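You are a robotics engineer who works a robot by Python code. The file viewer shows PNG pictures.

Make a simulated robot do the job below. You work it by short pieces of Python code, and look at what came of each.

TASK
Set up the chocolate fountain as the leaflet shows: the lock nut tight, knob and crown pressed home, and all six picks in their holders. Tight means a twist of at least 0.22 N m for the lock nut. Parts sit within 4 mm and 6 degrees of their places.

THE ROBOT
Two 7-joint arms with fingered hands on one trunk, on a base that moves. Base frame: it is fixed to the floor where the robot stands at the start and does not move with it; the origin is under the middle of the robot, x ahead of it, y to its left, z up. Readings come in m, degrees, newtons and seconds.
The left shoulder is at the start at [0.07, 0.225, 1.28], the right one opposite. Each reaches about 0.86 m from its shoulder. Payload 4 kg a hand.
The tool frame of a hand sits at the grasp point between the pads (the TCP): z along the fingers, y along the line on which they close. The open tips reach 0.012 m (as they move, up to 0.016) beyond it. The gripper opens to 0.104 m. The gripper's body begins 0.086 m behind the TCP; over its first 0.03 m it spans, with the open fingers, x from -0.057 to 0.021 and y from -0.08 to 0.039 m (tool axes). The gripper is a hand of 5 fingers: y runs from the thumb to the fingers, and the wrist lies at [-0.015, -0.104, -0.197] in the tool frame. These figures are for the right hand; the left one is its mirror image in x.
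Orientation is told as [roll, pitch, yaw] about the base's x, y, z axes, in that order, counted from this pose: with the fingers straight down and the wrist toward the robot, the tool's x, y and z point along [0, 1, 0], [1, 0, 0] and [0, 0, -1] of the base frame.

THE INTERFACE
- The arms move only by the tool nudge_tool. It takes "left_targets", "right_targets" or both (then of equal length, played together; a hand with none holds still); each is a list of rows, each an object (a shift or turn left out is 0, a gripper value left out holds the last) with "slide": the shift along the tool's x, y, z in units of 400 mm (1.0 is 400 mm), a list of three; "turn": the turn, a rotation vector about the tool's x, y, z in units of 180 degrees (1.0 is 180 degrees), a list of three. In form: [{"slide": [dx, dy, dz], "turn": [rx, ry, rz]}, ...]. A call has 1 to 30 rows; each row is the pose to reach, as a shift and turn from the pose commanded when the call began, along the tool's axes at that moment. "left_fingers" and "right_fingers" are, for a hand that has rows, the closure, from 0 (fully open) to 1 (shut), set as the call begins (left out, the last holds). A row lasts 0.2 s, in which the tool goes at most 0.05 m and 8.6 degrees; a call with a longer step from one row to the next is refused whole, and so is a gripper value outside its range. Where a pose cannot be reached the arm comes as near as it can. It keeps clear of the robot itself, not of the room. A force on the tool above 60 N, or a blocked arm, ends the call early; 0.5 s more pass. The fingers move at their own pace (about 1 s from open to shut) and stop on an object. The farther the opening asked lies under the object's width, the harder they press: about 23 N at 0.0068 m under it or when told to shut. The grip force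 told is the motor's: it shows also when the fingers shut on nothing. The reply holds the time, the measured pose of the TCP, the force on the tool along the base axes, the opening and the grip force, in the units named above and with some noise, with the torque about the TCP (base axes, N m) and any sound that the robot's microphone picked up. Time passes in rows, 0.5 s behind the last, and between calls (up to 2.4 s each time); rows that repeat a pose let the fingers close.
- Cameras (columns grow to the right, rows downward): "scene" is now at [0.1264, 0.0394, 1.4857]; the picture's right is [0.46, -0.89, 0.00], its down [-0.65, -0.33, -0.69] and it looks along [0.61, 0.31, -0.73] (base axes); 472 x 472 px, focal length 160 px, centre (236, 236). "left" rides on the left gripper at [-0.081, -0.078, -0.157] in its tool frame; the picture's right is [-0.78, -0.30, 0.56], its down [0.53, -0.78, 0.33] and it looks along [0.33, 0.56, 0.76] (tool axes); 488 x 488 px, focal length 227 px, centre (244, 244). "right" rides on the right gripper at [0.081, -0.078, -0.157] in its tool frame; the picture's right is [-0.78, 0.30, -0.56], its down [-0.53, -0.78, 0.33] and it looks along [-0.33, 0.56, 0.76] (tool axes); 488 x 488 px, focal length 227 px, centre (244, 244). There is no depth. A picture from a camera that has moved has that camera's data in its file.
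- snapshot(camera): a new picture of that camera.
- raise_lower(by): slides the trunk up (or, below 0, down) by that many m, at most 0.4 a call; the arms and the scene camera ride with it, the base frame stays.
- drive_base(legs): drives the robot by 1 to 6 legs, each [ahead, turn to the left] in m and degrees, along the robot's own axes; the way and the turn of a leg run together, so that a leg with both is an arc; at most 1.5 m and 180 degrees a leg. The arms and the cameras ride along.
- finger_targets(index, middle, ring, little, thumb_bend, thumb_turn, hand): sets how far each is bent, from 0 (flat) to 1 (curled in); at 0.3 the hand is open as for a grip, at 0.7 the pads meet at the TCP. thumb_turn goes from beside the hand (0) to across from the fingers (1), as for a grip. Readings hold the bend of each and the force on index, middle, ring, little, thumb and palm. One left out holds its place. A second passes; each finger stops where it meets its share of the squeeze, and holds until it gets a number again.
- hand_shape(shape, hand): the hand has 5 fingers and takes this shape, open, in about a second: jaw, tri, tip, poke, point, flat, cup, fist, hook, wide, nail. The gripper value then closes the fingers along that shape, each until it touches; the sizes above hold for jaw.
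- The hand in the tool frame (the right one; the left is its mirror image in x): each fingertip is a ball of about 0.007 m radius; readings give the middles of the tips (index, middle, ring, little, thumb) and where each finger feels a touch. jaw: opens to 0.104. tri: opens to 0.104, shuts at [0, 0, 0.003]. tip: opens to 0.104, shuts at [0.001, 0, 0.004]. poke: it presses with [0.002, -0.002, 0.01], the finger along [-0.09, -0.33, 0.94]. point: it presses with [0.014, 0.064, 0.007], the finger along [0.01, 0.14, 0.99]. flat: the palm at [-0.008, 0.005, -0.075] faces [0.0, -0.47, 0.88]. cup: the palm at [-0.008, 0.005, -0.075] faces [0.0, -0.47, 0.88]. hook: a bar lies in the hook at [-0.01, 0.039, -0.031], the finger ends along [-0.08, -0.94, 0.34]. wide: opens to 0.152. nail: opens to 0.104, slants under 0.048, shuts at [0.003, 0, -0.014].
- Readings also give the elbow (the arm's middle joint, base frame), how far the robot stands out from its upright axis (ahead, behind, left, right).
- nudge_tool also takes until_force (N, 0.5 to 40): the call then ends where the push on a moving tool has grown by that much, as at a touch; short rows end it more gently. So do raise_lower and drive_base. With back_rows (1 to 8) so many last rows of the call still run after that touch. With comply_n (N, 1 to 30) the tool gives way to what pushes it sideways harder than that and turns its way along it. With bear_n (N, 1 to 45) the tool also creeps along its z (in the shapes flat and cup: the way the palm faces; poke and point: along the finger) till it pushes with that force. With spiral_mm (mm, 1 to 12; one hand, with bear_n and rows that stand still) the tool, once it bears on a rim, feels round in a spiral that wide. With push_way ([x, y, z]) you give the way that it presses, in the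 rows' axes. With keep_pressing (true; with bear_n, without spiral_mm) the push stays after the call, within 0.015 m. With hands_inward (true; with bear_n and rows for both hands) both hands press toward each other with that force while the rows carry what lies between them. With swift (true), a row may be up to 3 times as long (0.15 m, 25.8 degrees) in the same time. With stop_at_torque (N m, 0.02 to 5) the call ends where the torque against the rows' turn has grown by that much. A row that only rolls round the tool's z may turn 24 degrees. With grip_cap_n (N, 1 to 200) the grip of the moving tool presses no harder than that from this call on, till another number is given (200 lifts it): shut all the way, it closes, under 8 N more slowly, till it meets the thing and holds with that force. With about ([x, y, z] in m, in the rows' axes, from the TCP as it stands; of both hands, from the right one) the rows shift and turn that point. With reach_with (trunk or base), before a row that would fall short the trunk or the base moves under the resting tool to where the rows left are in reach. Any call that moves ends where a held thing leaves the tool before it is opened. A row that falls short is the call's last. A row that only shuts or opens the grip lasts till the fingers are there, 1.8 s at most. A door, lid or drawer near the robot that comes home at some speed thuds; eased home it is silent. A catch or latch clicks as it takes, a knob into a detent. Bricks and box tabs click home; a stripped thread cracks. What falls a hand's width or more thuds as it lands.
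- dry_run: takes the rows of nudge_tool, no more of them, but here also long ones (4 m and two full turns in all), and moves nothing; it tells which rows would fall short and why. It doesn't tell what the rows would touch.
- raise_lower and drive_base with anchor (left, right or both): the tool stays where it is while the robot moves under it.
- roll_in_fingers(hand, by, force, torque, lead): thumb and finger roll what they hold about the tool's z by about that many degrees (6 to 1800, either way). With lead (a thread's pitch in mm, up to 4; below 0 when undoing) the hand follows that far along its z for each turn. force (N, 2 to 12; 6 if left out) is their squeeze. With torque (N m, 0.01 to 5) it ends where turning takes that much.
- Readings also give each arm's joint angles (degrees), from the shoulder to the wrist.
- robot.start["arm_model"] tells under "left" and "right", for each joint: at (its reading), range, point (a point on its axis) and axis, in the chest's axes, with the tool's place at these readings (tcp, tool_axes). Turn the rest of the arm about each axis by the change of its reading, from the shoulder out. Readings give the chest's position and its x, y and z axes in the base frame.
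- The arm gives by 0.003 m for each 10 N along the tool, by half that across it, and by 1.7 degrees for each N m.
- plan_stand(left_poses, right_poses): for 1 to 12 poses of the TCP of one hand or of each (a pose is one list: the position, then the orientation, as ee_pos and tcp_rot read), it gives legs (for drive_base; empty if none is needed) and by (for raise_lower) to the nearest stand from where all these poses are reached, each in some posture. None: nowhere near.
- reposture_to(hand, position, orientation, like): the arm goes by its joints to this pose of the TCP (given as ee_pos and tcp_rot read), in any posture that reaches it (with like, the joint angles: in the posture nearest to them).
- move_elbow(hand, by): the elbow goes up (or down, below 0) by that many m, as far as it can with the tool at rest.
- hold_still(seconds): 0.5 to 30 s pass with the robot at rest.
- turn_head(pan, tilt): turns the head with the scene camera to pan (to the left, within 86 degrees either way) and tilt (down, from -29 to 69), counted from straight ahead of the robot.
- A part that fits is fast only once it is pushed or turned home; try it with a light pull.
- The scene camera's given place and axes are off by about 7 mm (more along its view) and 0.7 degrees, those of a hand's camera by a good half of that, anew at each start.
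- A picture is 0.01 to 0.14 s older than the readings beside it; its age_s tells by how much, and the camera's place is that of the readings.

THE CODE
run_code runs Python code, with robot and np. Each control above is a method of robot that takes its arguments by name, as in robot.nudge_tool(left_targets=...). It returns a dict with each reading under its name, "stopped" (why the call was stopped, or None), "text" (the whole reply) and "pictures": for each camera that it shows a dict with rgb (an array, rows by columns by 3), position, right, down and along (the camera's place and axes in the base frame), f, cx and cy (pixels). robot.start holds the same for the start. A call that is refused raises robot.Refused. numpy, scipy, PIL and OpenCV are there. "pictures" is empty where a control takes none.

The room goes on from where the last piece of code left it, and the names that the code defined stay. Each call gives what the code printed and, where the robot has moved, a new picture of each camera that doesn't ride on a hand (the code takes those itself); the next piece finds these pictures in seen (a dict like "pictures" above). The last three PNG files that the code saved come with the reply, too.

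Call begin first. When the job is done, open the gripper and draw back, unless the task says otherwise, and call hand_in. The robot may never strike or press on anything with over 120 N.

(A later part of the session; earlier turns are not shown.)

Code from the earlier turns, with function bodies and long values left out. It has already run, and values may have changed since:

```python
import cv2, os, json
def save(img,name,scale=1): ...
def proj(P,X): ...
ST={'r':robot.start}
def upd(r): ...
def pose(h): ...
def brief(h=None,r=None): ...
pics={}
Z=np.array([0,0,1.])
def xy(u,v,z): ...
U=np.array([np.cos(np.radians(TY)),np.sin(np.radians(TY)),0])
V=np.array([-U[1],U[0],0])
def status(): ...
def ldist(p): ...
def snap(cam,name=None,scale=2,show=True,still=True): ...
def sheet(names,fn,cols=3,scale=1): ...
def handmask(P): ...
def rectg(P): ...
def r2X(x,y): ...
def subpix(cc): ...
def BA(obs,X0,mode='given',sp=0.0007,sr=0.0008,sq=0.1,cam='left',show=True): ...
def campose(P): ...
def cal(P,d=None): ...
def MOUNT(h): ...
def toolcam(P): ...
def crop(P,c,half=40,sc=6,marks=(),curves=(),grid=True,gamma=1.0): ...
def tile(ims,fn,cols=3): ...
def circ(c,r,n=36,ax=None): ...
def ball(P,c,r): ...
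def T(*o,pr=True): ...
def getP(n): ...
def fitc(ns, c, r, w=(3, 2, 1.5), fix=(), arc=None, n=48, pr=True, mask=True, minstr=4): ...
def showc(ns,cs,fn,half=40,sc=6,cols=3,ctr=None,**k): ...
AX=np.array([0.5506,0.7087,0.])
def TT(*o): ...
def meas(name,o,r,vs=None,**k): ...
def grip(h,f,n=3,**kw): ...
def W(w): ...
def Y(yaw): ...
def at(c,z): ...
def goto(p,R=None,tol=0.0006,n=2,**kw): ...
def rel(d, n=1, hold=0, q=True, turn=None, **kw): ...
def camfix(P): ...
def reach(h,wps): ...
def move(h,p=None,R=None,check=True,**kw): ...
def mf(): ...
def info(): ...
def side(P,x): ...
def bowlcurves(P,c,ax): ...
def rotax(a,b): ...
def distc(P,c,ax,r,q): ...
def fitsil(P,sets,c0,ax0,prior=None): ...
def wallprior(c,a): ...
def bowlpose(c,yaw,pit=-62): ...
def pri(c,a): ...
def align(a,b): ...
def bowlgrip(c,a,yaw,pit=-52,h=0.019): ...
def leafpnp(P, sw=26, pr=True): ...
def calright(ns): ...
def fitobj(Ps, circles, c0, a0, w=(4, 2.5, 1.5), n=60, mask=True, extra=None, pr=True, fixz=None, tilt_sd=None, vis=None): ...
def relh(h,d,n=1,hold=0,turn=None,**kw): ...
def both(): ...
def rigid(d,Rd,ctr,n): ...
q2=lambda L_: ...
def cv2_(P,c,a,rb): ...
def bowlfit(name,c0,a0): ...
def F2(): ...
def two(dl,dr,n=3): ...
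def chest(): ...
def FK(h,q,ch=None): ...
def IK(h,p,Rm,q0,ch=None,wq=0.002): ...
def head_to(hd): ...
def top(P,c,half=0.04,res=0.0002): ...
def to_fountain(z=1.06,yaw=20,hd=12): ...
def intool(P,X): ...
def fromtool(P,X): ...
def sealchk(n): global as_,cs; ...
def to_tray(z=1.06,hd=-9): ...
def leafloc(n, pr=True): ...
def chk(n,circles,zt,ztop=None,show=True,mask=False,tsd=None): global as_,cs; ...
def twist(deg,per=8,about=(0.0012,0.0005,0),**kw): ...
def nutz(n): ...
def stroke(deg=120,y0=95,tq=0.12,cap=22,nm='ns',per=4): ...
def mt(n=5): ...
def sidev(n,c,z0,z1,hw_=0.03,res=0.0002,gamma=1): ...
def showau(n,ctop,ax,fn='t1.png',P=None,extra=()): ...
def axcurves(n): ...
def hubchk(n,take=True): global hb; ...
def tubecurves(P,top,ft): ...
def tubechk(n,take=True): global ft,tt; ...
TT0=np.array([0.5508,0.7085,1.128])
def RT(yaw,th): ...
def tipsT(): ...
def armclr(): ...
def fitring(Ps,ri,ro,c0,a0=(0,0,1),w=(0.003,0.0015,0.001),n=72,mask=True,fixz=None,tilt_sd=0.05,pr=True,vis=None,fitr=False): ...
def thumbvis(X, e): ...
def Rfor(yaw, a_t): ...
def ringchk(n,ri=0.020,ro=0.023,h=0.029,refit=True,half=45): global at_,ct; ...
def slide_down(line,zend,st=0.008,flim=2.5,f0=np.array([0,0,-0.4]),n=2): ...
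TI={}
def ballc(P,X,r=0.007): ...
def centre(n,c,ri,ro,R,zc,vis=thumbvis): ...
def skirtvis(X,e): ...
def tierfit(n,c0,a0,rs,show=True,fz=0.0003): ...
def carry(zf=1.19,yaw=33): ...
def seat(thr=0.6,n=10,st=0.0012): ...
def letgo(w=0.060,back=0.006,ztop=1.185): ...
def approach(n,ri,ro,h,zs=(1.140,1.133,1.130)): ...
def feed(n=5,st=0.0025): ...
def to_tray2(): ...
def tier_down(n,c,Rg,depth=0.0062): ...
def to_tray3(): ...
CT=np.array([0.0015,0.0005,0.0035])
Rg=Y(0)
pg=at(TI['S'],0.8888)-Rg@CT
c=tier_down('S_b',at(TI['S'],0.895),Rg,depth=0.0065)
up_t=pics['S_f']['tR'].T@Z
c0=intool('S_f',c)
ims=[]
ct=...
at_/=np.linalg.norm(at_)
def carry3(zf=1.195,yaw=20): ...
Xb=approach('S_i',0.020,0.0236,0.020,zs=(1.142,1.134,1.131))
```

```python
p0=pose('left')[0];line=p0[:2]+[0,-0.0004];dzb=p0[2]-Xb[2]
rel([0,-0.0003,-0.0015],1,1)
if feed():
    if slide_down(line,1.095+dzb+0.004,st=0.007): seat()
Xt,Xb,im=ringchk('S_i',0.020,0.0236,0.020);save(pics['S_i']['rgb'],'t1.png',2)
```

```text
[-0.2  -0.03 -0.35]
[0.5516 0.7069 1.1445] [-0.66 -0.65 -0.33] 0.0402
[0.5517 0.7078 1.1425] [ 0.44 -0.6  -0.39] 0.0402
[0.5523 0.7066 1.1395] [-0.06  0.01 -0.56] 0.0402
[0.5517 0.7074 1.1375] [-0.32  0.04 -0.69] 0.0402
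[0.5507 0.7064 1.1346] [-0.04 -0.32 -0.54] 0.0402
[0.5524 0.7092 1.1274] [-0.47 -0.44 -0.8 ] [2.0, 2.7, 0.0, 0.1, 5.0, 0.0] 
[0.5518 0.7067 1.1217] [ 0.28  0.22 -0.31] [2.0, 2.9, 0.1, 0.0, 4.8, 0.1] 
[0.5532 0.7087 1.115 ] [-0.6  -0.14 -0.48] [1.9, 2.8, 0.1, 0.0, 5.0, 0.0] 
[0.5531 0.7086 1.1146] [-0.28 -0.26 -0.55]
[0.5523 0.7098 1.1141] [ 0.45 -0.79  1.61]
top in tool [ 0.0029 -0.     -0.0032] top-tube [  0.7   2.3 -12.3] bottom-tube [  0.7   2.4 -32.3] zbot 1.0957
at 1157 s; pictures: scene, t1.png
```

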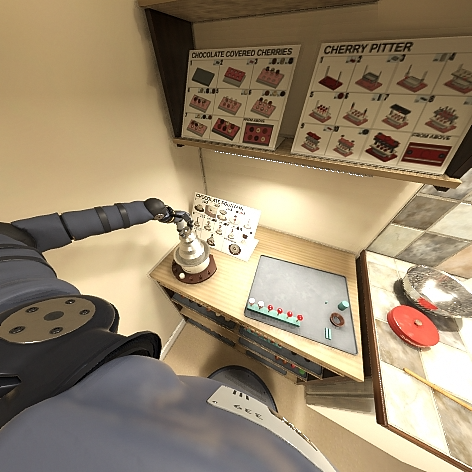

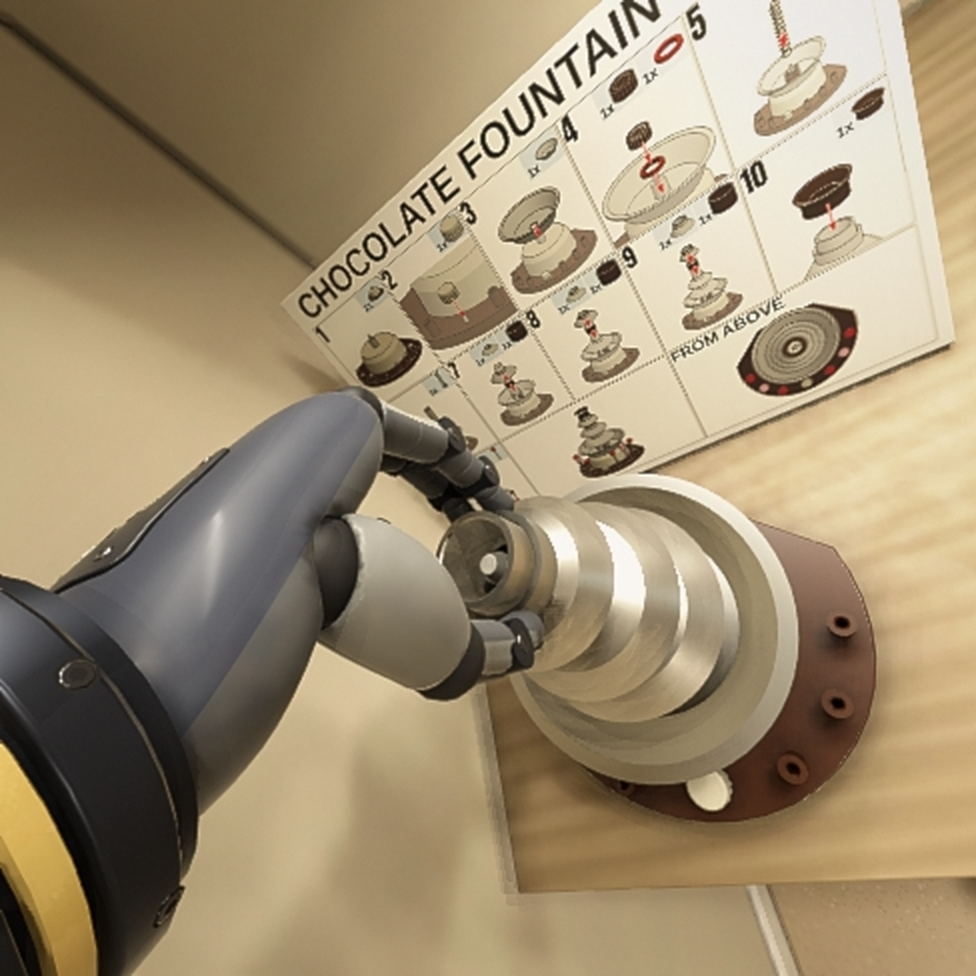

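```python
letgo(0.062,0.0,1.18)
snap('left','tc_a',show=False);leafloc('tc_a')
goto(at(AX,1.18),Y(65));snap('left','tc_b',show=False);leafloc('tc_b')
goto(at(AX,1.18),Y(-20));snap('left','tc_c',show=False);leafloc('tc_c')
ns=['tc_a','tc_b','tc_c']
c1,a=fitring(ns,0.016,0.0188,TT0,mask=False,vis=thumbvis,fitr=True)
c3,r3=fitc(ns,at(AX,1.12),0.004,w=(2,1.5,1),mask=False)
c2,r2=fitc(ns,at(AX,1.0845),0.040,w=(3,2,1.2),mask=False,arc='near',fix=(3,))
showc(ns,[(c1,0.016),(c1,0.0188),(c3,r3),(at(c1,1.1155),0.0236)],'t1.png',half=40,sc=8)
to_tray3()
cr=np.array([0.6968,-0.0058,0.884])
goto(at(cr,0.96)+[-0.02,0.02,0],Y(0));snap('left','cr_a',show=False)
goto(at(cr,0.95)+[-0.02,0.06,0],RT(20,30));snap('left','cr_b',show=False)
goto(at(cr,0.94),Y(40));snap('left','cr_c',show=False);status()
ns=['cr_a','cr_b','cr_c']
tile([crop(getP(n),proj(getP(n),cr),50,6,gamma=0.6) for n in ns],'t2.png',3)
```

```text
left t 1159.1 p [0.552, 0.7076, 1.1118] rot [0.8, -0.1, 20.2] F [-0.8, 0.1, 0.4] T [0.01, -0.05, -0.06] w 0.0513 g 0.0 ff [0.0, 0.0, 0.0, 0.0, 0.0, 0.0] stop None
left t 1161.2 p [0.5519, 0.7095, 1.1206] rot [0.8, -0.1, 20.2] F [0.3, -0.6, 0.0] T [0.01, -0.01, 0.02] w 0.0608 g 0.0 ff [0.0, 0.0, 0.0, 0.0, 0.0, 0.1] stop None
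left t 1162.4 p [0.5523, 0.7079, 1.1797] rot [0.8, -0.1, 20.2] F [0.3, -0.7, 0.1] T [-0.02, 0.01, 0.03] w 0.0608 g 0.0 ff [0.0, 0.0, 0.0, 0.0, 0.1, 0.0] stop None
leaf 32 [ 0.26 -0.34  0.62]
leaf 14 [0.41 0.28 0.43]
leaf 43 [-0.61 -0.5  -0.15]
c [0.5518 0.7094 1.1288] a [-0.0004  0.0004  1.    ] rm 0.0171 n 203 med 0.22
c [0.551  0.7087 1.1201] uv [0.6813 0.5846] r 0.0040 n 142 med 0.01
c [0.552  0.7109 1.0836] uv [0.6827 0.5866] r 0.0400 n 72 med 0.21
0.200127864176032
base uv [0.1696 0.1164] head -4.8 chest z 1.3048 stop None
  left uv [ 0.6818 -0.1458  0.9399] rot [0.0, 0.0, 40.3] elbow [0.5351 0.1211 1.177 ] q [65.4, -17.0, -85.8, 51.0, 30.6, -99.0, 112.7]
  right uv [ 0.304  -0.3963  1.2359] rot [-0.4, -0.3, -17.8] elbow [-0.0943 -0.2899  1.4024] q [68.8, 136.7, -51.0, 137.0, 104.1, -59.6, 22.6]
at 1187 s; pictures: scene, t1.png, t2.png
```

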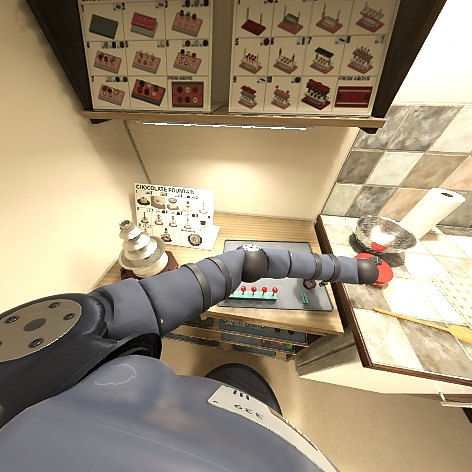

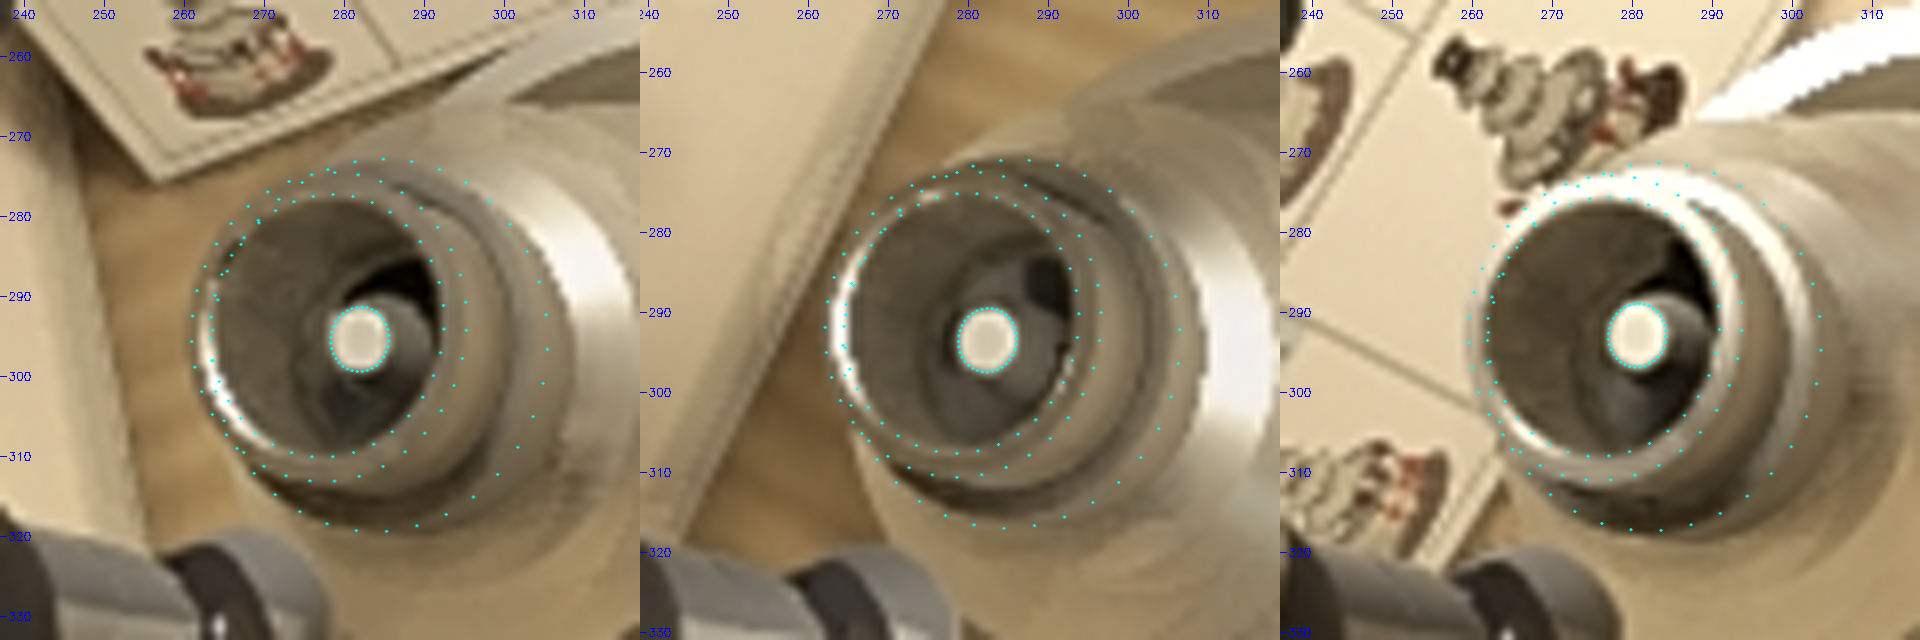

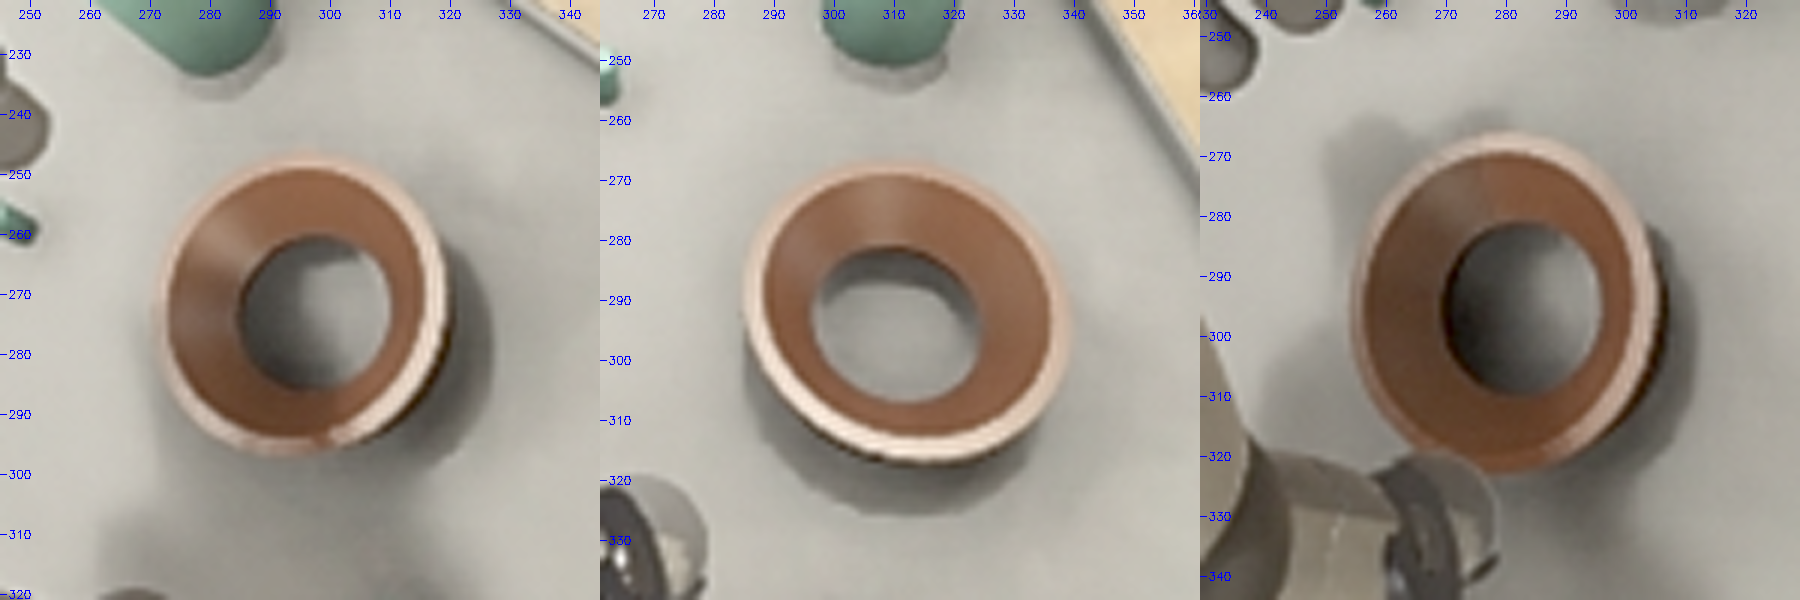

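```python
TT1=np.array([0.5516,0.7092,1.1283])
cc,a=fitring(ns,0.0262,0.0292,cr,mask=False,vis=thumbvis,fitr=True)
ci,ri=fitc(ns,cc,0.0262,w=(2,1.2),mask=False)
ch,rh=fitc(ns,cc-[0,0,0.008],0.016,w=(3,2,1.2),mask=False)
save(np.hstack([sidev(n,cc,0.83,0.91,0.04,0.0002,gamma=0.55) for n in ['s_f','s_r','L_d','s_n']]),'t1.png')
print(pics['s_f']['position'])
```

```text
c [ 0.6968 -0.0053  0.8858] a [ 0.     -0.0001  1.    ] rm 0.0264 n 213 med 0.18
c [ 0.6967 -0.0054  0.8862] uv [ 0.6816 -0.1442] r 0.0248 n 144 med 0.23
c [ 0.6968 -0.0053  0.8757] uv [ 0.6818 -0.1441] r 0.0150 n 144 med 0.21
[0.5316 0.3838 1.0623]
at 1187 s; pictures: t1.png
```

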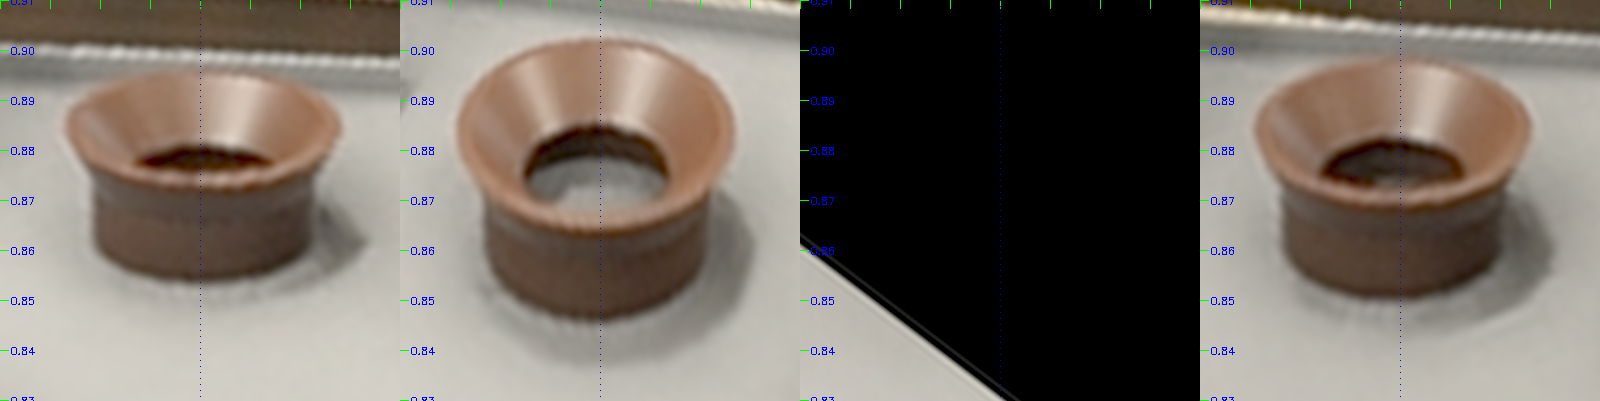

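```python
pg_c,pg_r=fitc(['cr_a','cr_b','cr_c','M_a','L_b','L_c'],np.array([0.772,-0.013,0.905]),0.0145,w=(5,3,1.5))
im=top('cr_a',at(cc,0.873),0.12,0.0003);im2=top('L_b',at(cc,0.873),0.12,0.0003)
def handpts(yaw,w):
    pts=[(-0.017,w/2+0.014),(0.018,w/2+0.014),(-0.02,w/2+0.028),(0.02,w/2+0.028),(-0.022,w/2+0.04),(0.022,w/2+0.04),(-0.01,-w/2-0.02),(0.01,-w/2-0.02),(0.058,0.05),(0.058,-0.02)]
    return [Y(yaw)@np.array([x,y,0]) for x,y in pts]
for yaw,col in ((-55,(0,0,255)),(28,(255,0,0))):
    for d in handpts(yaw,0.066):
        cv2.circle(im,(int(400-d@V/0.0003),int(400-d@U/0.0003)),4,col,-1)
save(np.hstack([im,im2]),'t1.png')
for yaw in (-55,28): print(reach('left',[(at(cc,0.94),Y(yaw)),(at(cc,0.877),Y(yaw))]))
```

```text
c [ 0.7726 -0.0129  0.9079] uv [ 0.7545 -0.1666] r 0.0136 n 271 med 0.26
(True, 'every row is in reach')
(True, 'every row is in reach')
at 1187 s; pictures: scene, t1.png
```

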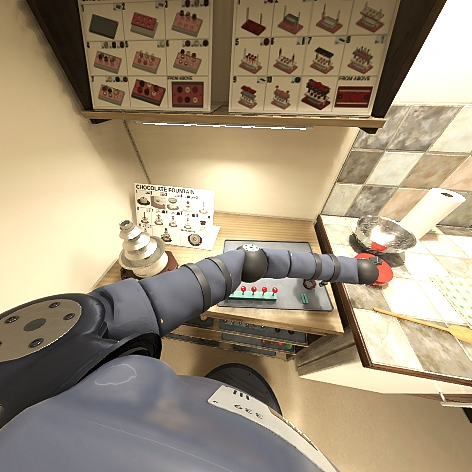

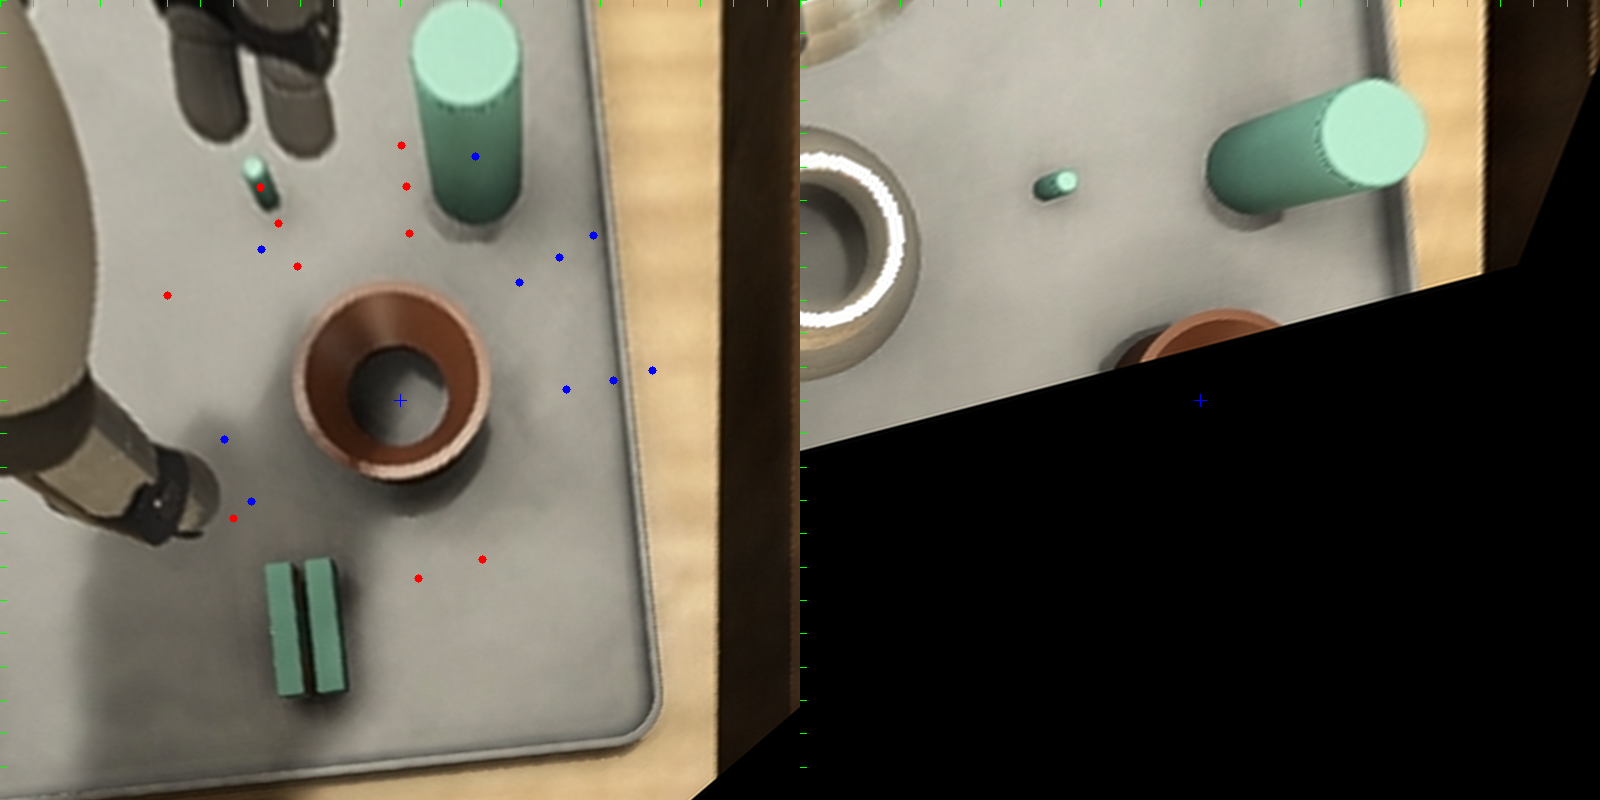

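```python
CT=np.array([0.0015,0.0005,0.0035])
Rg=Y(29);grip('left',W(0.067),3)
goto(at(cc,0.915)-Rg@CT,Rg)
c,d=centre('cr_d',cc,0.0249,0.0279,Rg,0)
rel([d[0],d[1],-0.018],5,1,q=False)
c,d=centre('cr_d',c,0.0249,0.0279,Rg,0)
rel([d[0]*0.8,d[1]*0.8,-0.012],4,1,q=False,until_force=2.5)
c,d=centre('cr_d',c,0.0249,0.0279,Rg,0)
p=pose('left')[0]
rel([d[0]*0.8,d[1]*0.8,0.879-p[2]],4,1,q=False)
c,d=centre('cr_d',c,0.0249,0.0279,Rg,0)
save(pics['cr_d']['rgb'],'t1.png',2)
```

```text
miss [ -0.2   0.1 -29.4] pinch z 0.9151
left t 1192.0 p [0.6992, -0.006, 0.8997] rot [-0.4, 0.0, 28.7] F [0.3, 0.9, 0.6] T [0.0, -0.01, 0.01] w 0.0652 g 0.0 ff [0.1, 0.1, 0.0, 0.0, 0.1, 0.0] stop None
miss [ -0.7  -1.4 -10.8] pinch z 0.8963
left t 1193.6 p [0.6978, -0.0059, 0.8891] rot [-0.3, 0.0, 28.7] F [0.0, -0.1, 0.8] T [-0.03, -0.01, 0.0] w 0.0652 g 0.0 ff [0.0, 0.0, 0.1, 0.0, 0.0, 0.0] stop None
miss [-1.2 -0.5  0.1] pinch z 0.8856
left t 1195.2 p [0.695, -0.0072, 0.8779] rot [-0.4, -0.1, 28.7] F [0.4, 0.1, 0.4] T [0.05, -0.01, 0.0] w 0.0652 g 0.1 ff [0.0, 0.0, 0.1, 0.0, 0.0, 0.0] stop None
miss [ 0.9 -0.2 11.5] pinch z 0.8743
at 1196 s; pictures: scene, t1.png
```

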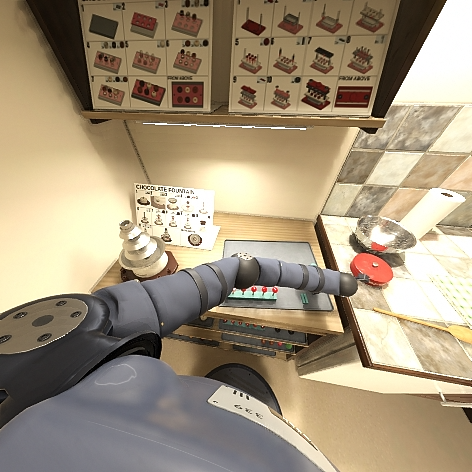

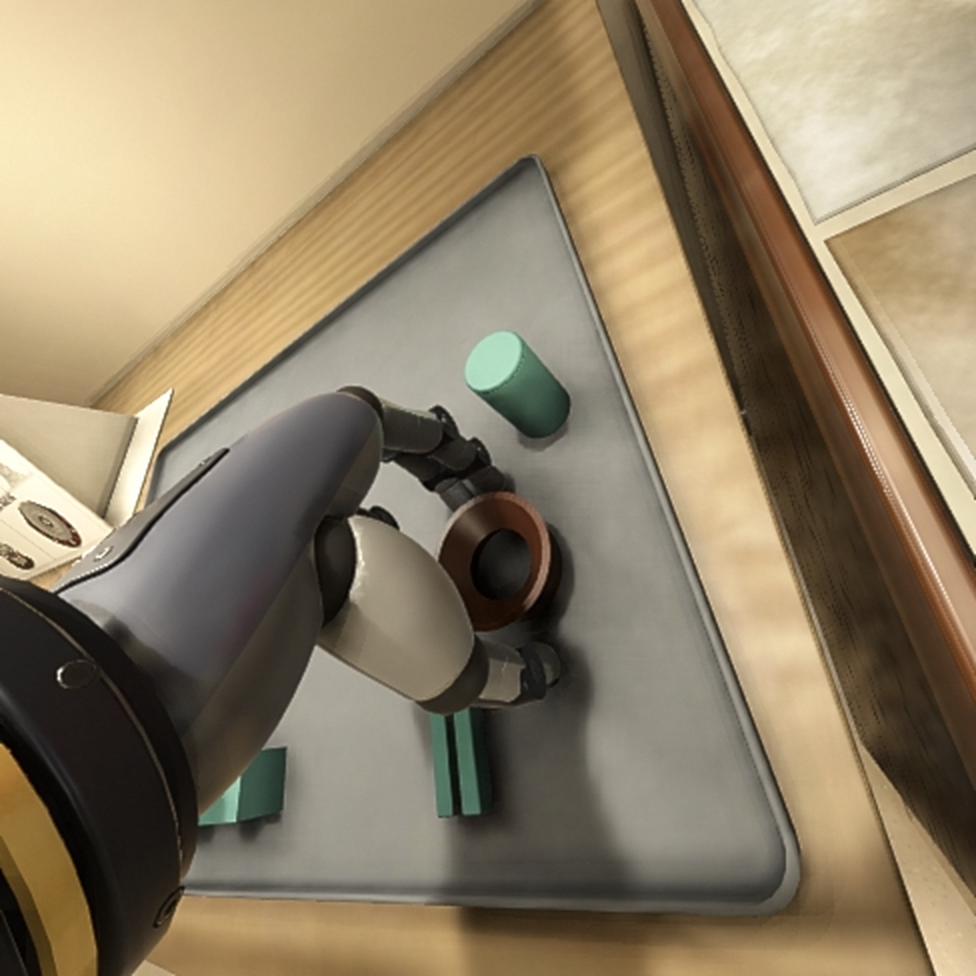

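```python
rel([0.0005,0,-0.001],1,1,q=False)
c,d=centre('cr_d',c,0.0249,0.0279,Rg,0)
grip('left',W(0.034),7,grip_cap_n=10);brief('left');print(ST['r']['left_fingertips'])
snap('left','cr_e',show=False)
up_t=pics['cr_e']['tR'].T@Z;c0=intool('cr_e',c)
rel([0,0,0.006],3,1);rel([0,0,0.05],6,1,q=False)
snap('left','cr_f',show=False)
ims=[]
CRC=[(0.0249,0),(0.0279,0),(0.015,-0.0101)]
for n in ('cr_e','cr_f'):
    Pt=toolcam(pics[n]);ct,a=fitring([Pt],0.0249,0.0279,c0,up_t,fixz=(c0,0.0005),mask=False,vis=thumbvis,tilt_sd=3)
    ct,at_=fitobj([Pt],CRC,ct,a,w=(1.5,1.2),mask=False,vis=thumbvis,tilt_sd=5)
    ims.append(crop(Pt,(250,282),50,9,curves=[proj(Pt,circ(ct+h*at_,r,36,at_)) for r,h in CRC],gamma=0.6))
tile(ims,'t1.png',2);print(up_t)
```

```text
left t 1196.3 p [0.6951, -0.0066, 0.8774] rot [-0.4, -0.1, 28.7] F [-0.2, -0.1, -0.5] T [0.0, 0.01, 0.0] w 0.0652 g 0.0 ff [0.0, 0.0, 0.0, 0.1, 0.1, 0.0] stop None
miss [ 0.6 -0.  12.2] pinch z 0.8736
left t 1199.0 p [0.6953, -0.0066, 0.8778] rot [-0.4, -0.1, 28.7] F [0.6, 0.6, -0.3] T [0.01, 0.01, 0.0] w 0.04 g 10.1 ff [4.6, 4.4, 0.0, 0.1, 8.4, 0.0] stop None
[[-0.0075, 0.0261, 0.0044], [0.0074, 0.0267, 0.0037], [0.0243, -0.0043, -0.0641], [0.0372, -0.0062, -0.0699], [-0.0001, -0.0278, 0.0029]]
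left t 1202.1 p [0.6959, -0.0063, 0.9321] rot [-0.4, -0.1, 28.7] F [-0.6, -0.6, -0.6] T [-0.02, -0.02, 0.02] w 0.0402 g 9.7 ff [4.1, 4.8, 0.0, 0.0, 9.0, 0.0] stop None
c [ 0.0018  0.0013 -0.0086] a [ 0.0046  0.0084 -1.    ] rm 0.0264 n 51 med 0.10
c [ 0.0018  0.0012 -0.0088] a [-0.0075  0.0215 -0.9997] n 136 med 0.19
c [ 0.0016  0.0013 -0.0085] a [ 0.0024  0.0096 -1.    ] rm 0.0264 n 50 med 0.10
c [ 0.0012  0.0007 -0.0097] a [-0.0054  0.0276 -0.9996] n 132 med 0.14
[-0.007   0.0017 -1.    ]
at 1203 s; pictures: scene, t1.png
```

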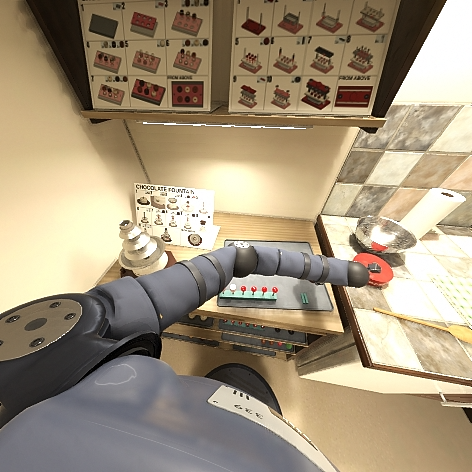

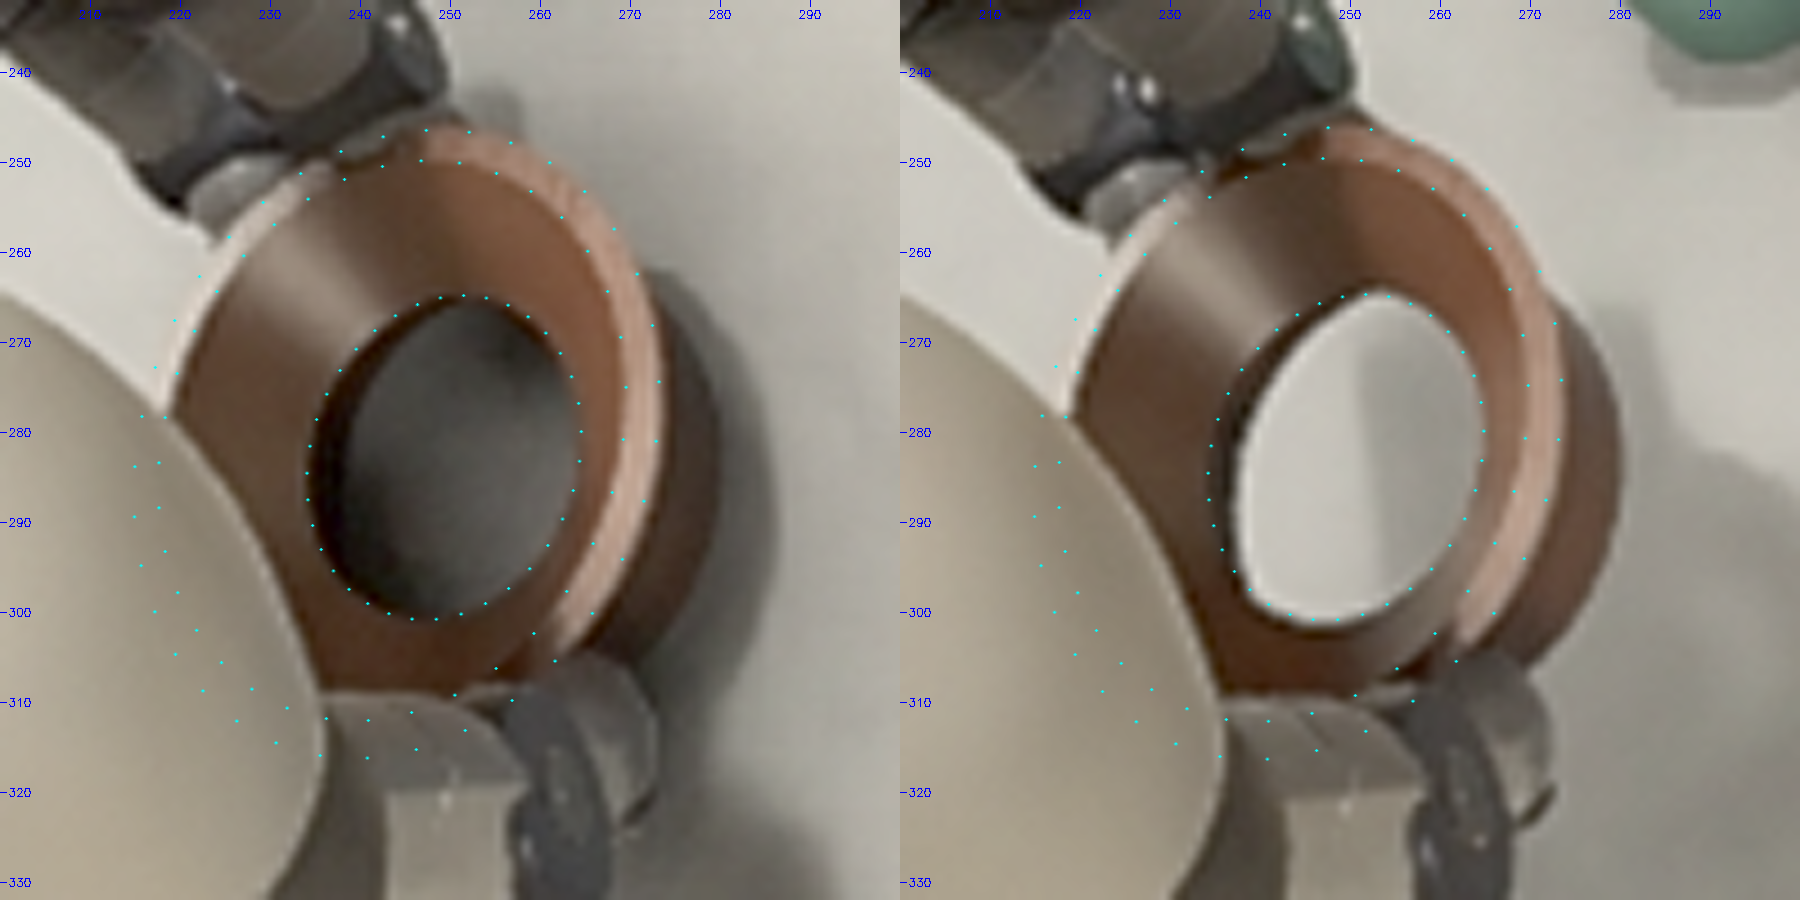

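```python
ct=np.array([0.0016,0.0012,-0.0086]);at_=np.array([-0.004,0.008,-1.]);at_/=np.linalg.norm(at_)
TT0=TT1.copy()
carry3(1.195,20)
Xb=approach('cr_i',0.0249,0.0279,0.0215,zs=(1.142,1.135,1.1315));print(mf(),ST['r']['left_width'])
```

```text
0.2903246731053146
base uv [0.1724 0.1161] head 12.4 chest z 1.4157 stop None
  left uv [0.6807 0.5841 1.1861] rot [0.1, -0.1, 20.4] elbow [0.2763 0.6694 1.4073] q [74.6, 84.7, -79.3, 106.2, 66.0, -54.5, 36.8]
  right uv [ 0.4519 -0.3325  1.3459] rot [-0.3, -0.2, -0.2] elbow [ 0.0394 -0.3465  1.5122] q [68.9, 136.7, -51.4, 137.1, 103.8, -59.4, 22.7]
top in tool [ 0.0022  0.0014 -0.0086] top-tube [-0.1  0.3 66.7] bottom-tube [-0.3  0.3 45.2] zbot 1.1735
top in tool [ 0.0022  0.0013 -0.0085] top-tube [-1.9  1.3 34.9] bottom-tube [-2.1  1.3 13.4] zbot 1.1417
top in tool [ 0.0021  0.0014 -0.0085] top-tube [ 0.9 -0.4 27.8] bottom-tube [ 0.7 -0.4  6.3] zbot 1.1346
top in tool [ 0.0021  0.0014 -0.0085] top-tube [-1.4 -0.5 24.5] bottom-tube [-1.6 -0.4  3. ] zbot 1.1313
[-0.06  0.07 -0.38] 0.0399
at 1221 s; pictures: scene, t1.png
```

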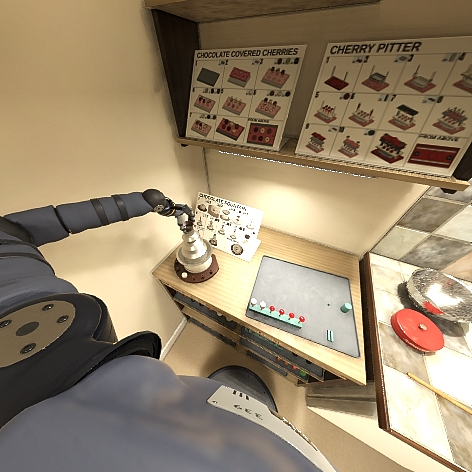

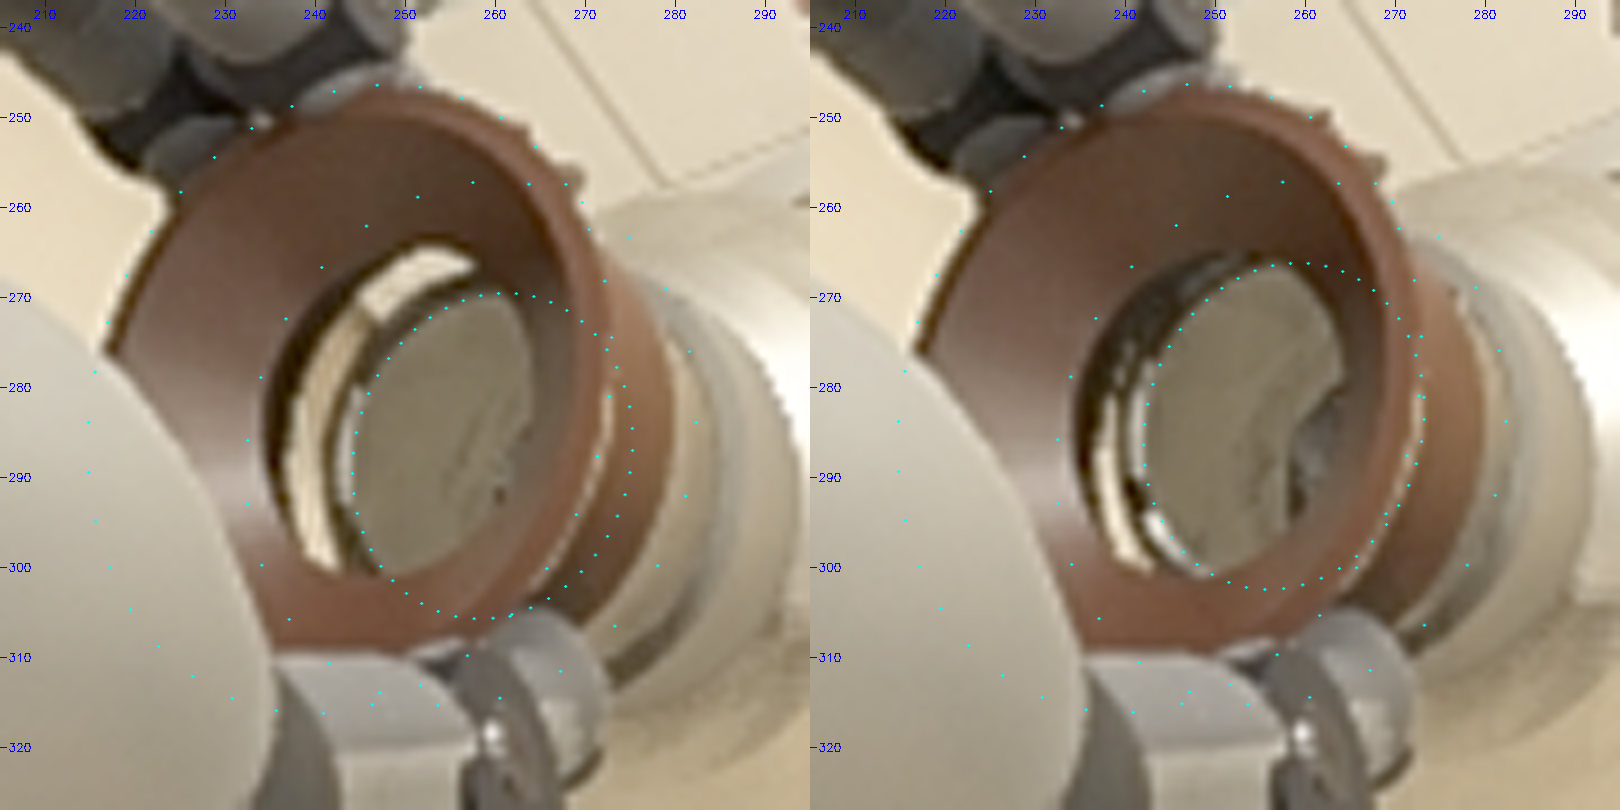

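```python
rel([0.0011,0.0003,-0.001],1,1)
Xt,Xb,im=ringchk('cr_i',0.0249,0.0279,0.0215)
for i in range(2):
    if np.linalg.norm((TT0-Xb)[:2])<0.0008: break
    rel(np.r_[(TT0-Xb)[:2]*0.5,-0.0004],1,1);Xt,Xb,im=ringchk('cr_i',0.0249,0.0279,0.0215)
for i in range(9):
    rel([0,0,-0.0013],1,1);f=mf();print(pose('left')[0],f,ST['r'].get('sound'))
    if f[2]>2.0: break
Xt,Xb,im2=ringchk('cr_i',0.0249,0.0279,0.0215);tile([im,im2],'t1.png',2)
```

```text
top in tool [ 0.0022  0.0014 -0.0085] top-tube [ 0.1 -0.6 24.3] bottom-tube [-0.1 -0.5  2.8] zbot 1.1311
[0.5512 0.7064 1.1432] [ 0.29 -0.26 -0.46] None
[0.5508 0.705  1.1429] [0.58 0.17 1.44] None
[0.5514 0.7051 1.1426] [-0.07 -0.18  3.62] None
top in tool [ 0.0022  0.0012 -0.0085] top-tube [-0.1 -0.9 21.2] bottom-tube [-0.2 -0.8 -0.3] zbot 1.1280
at 1227 s; pictures: scene, t1.png
```

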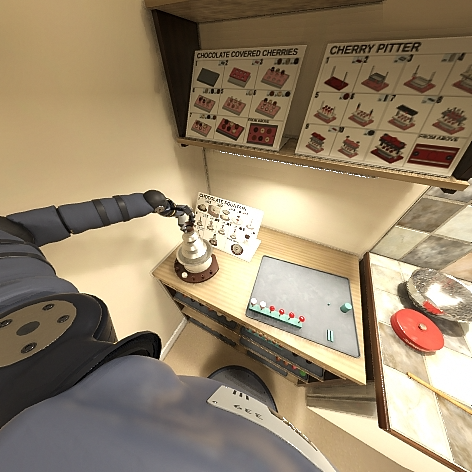

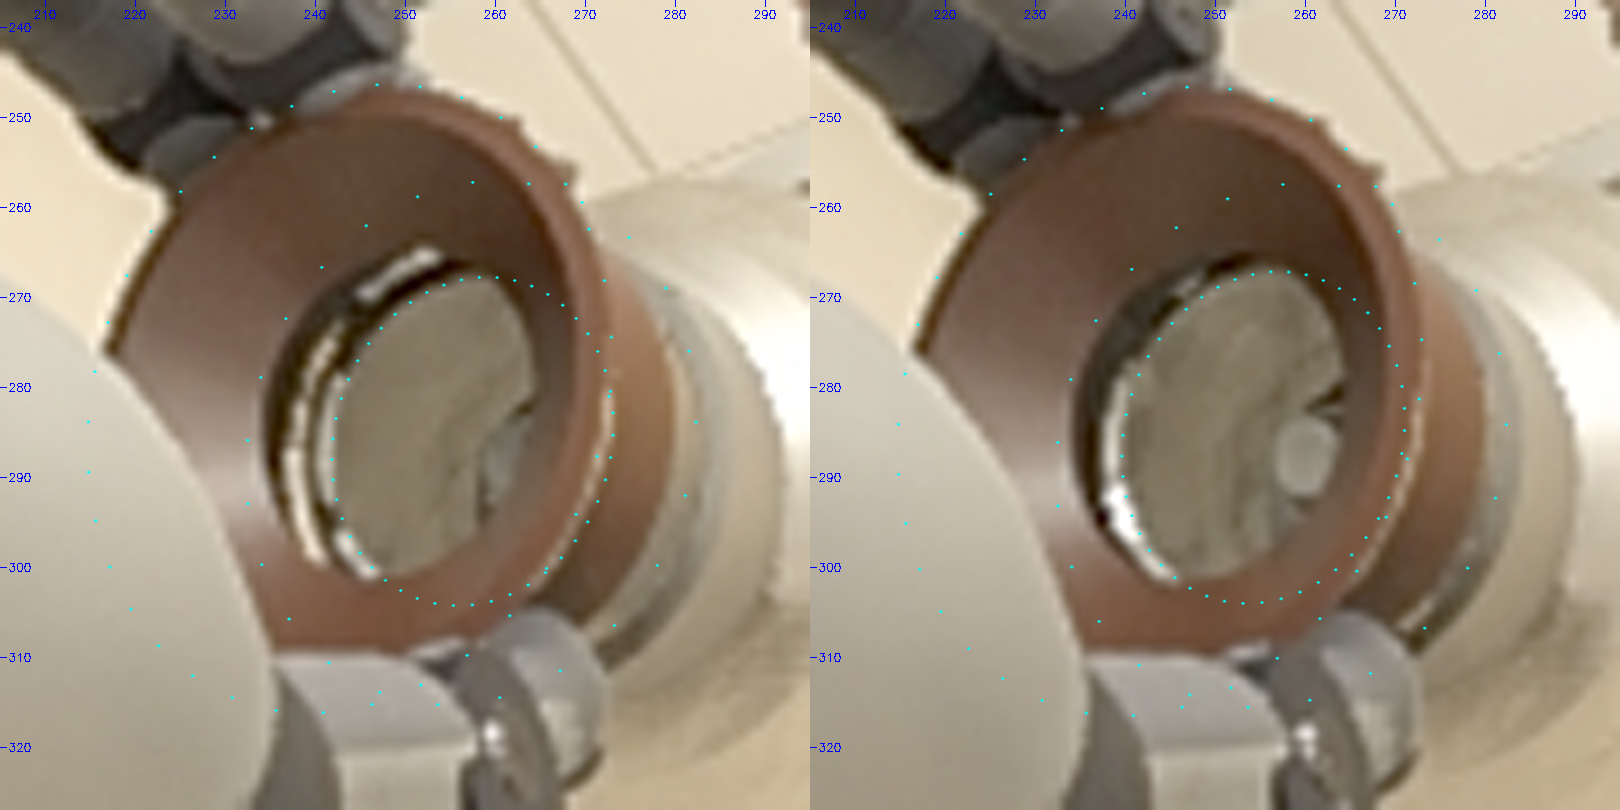

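```python
rel([0,0.0003,0.0018],1,1);print(mf())
Xt,Xb,im=ringchk('cr_i',0.0249,0.0279,0.0215)
tgt=TT0+[0.0,0.0003,0]
for i in range(4):
    if np.linalg.norm((tgt-Xb)[:2])<0.0005: break
    rel(np.r_[(tgt-Xb)[:2]*0.6,0],1,1);Xt,Xb,im=ringchk('cr_i',0.0249,0.0279,0.0215)
for i in range(9):
    rel([0,0,-0.0011],1,1);f=mf();print(pose('left')[0],f)
    if f[2]>2.0: break
Xt,Xb,im2=ringchk('cr_i',0.0249,0.0279,0.0215);tile([im,im2],'t1.png',2)
```

```text
[ 0.03 -0.46  0.95]
top in tool [ 0.0021  0.0012 -0.0085] top-tube [ 0.4 -0.4 22.4] bottom-tube [ 0.2 -0.4  0.9] zbot 1.1292
top in tool [ 0.0021  0.0012 -0.0084] top-tube [ 0.4 -0.4 22.3] bottom-tube [ 0.2 -0.3  0.8] zbot 1.1291
top in tool [ 0.0022  0.0014 -0.0084] top-tube [ 0.1  0.3 22.1] bottom-tube [-0.1  0.4  0.6] zbot 1.1289
[0.5503 0.7069 1.1416] [0.08 0.05 1.66]
[0.5514 0.7064 1.1421] [0.01 0.44 3.75]
top in tool [ 0.0022  0.0015 -0.0084] top-tube [ 0.1 -0.3 21.4] bottom-tube [-0.  -0.2 -0.1] zbot 1.1282
at 1233 s; pictures: scene, t1.png
```

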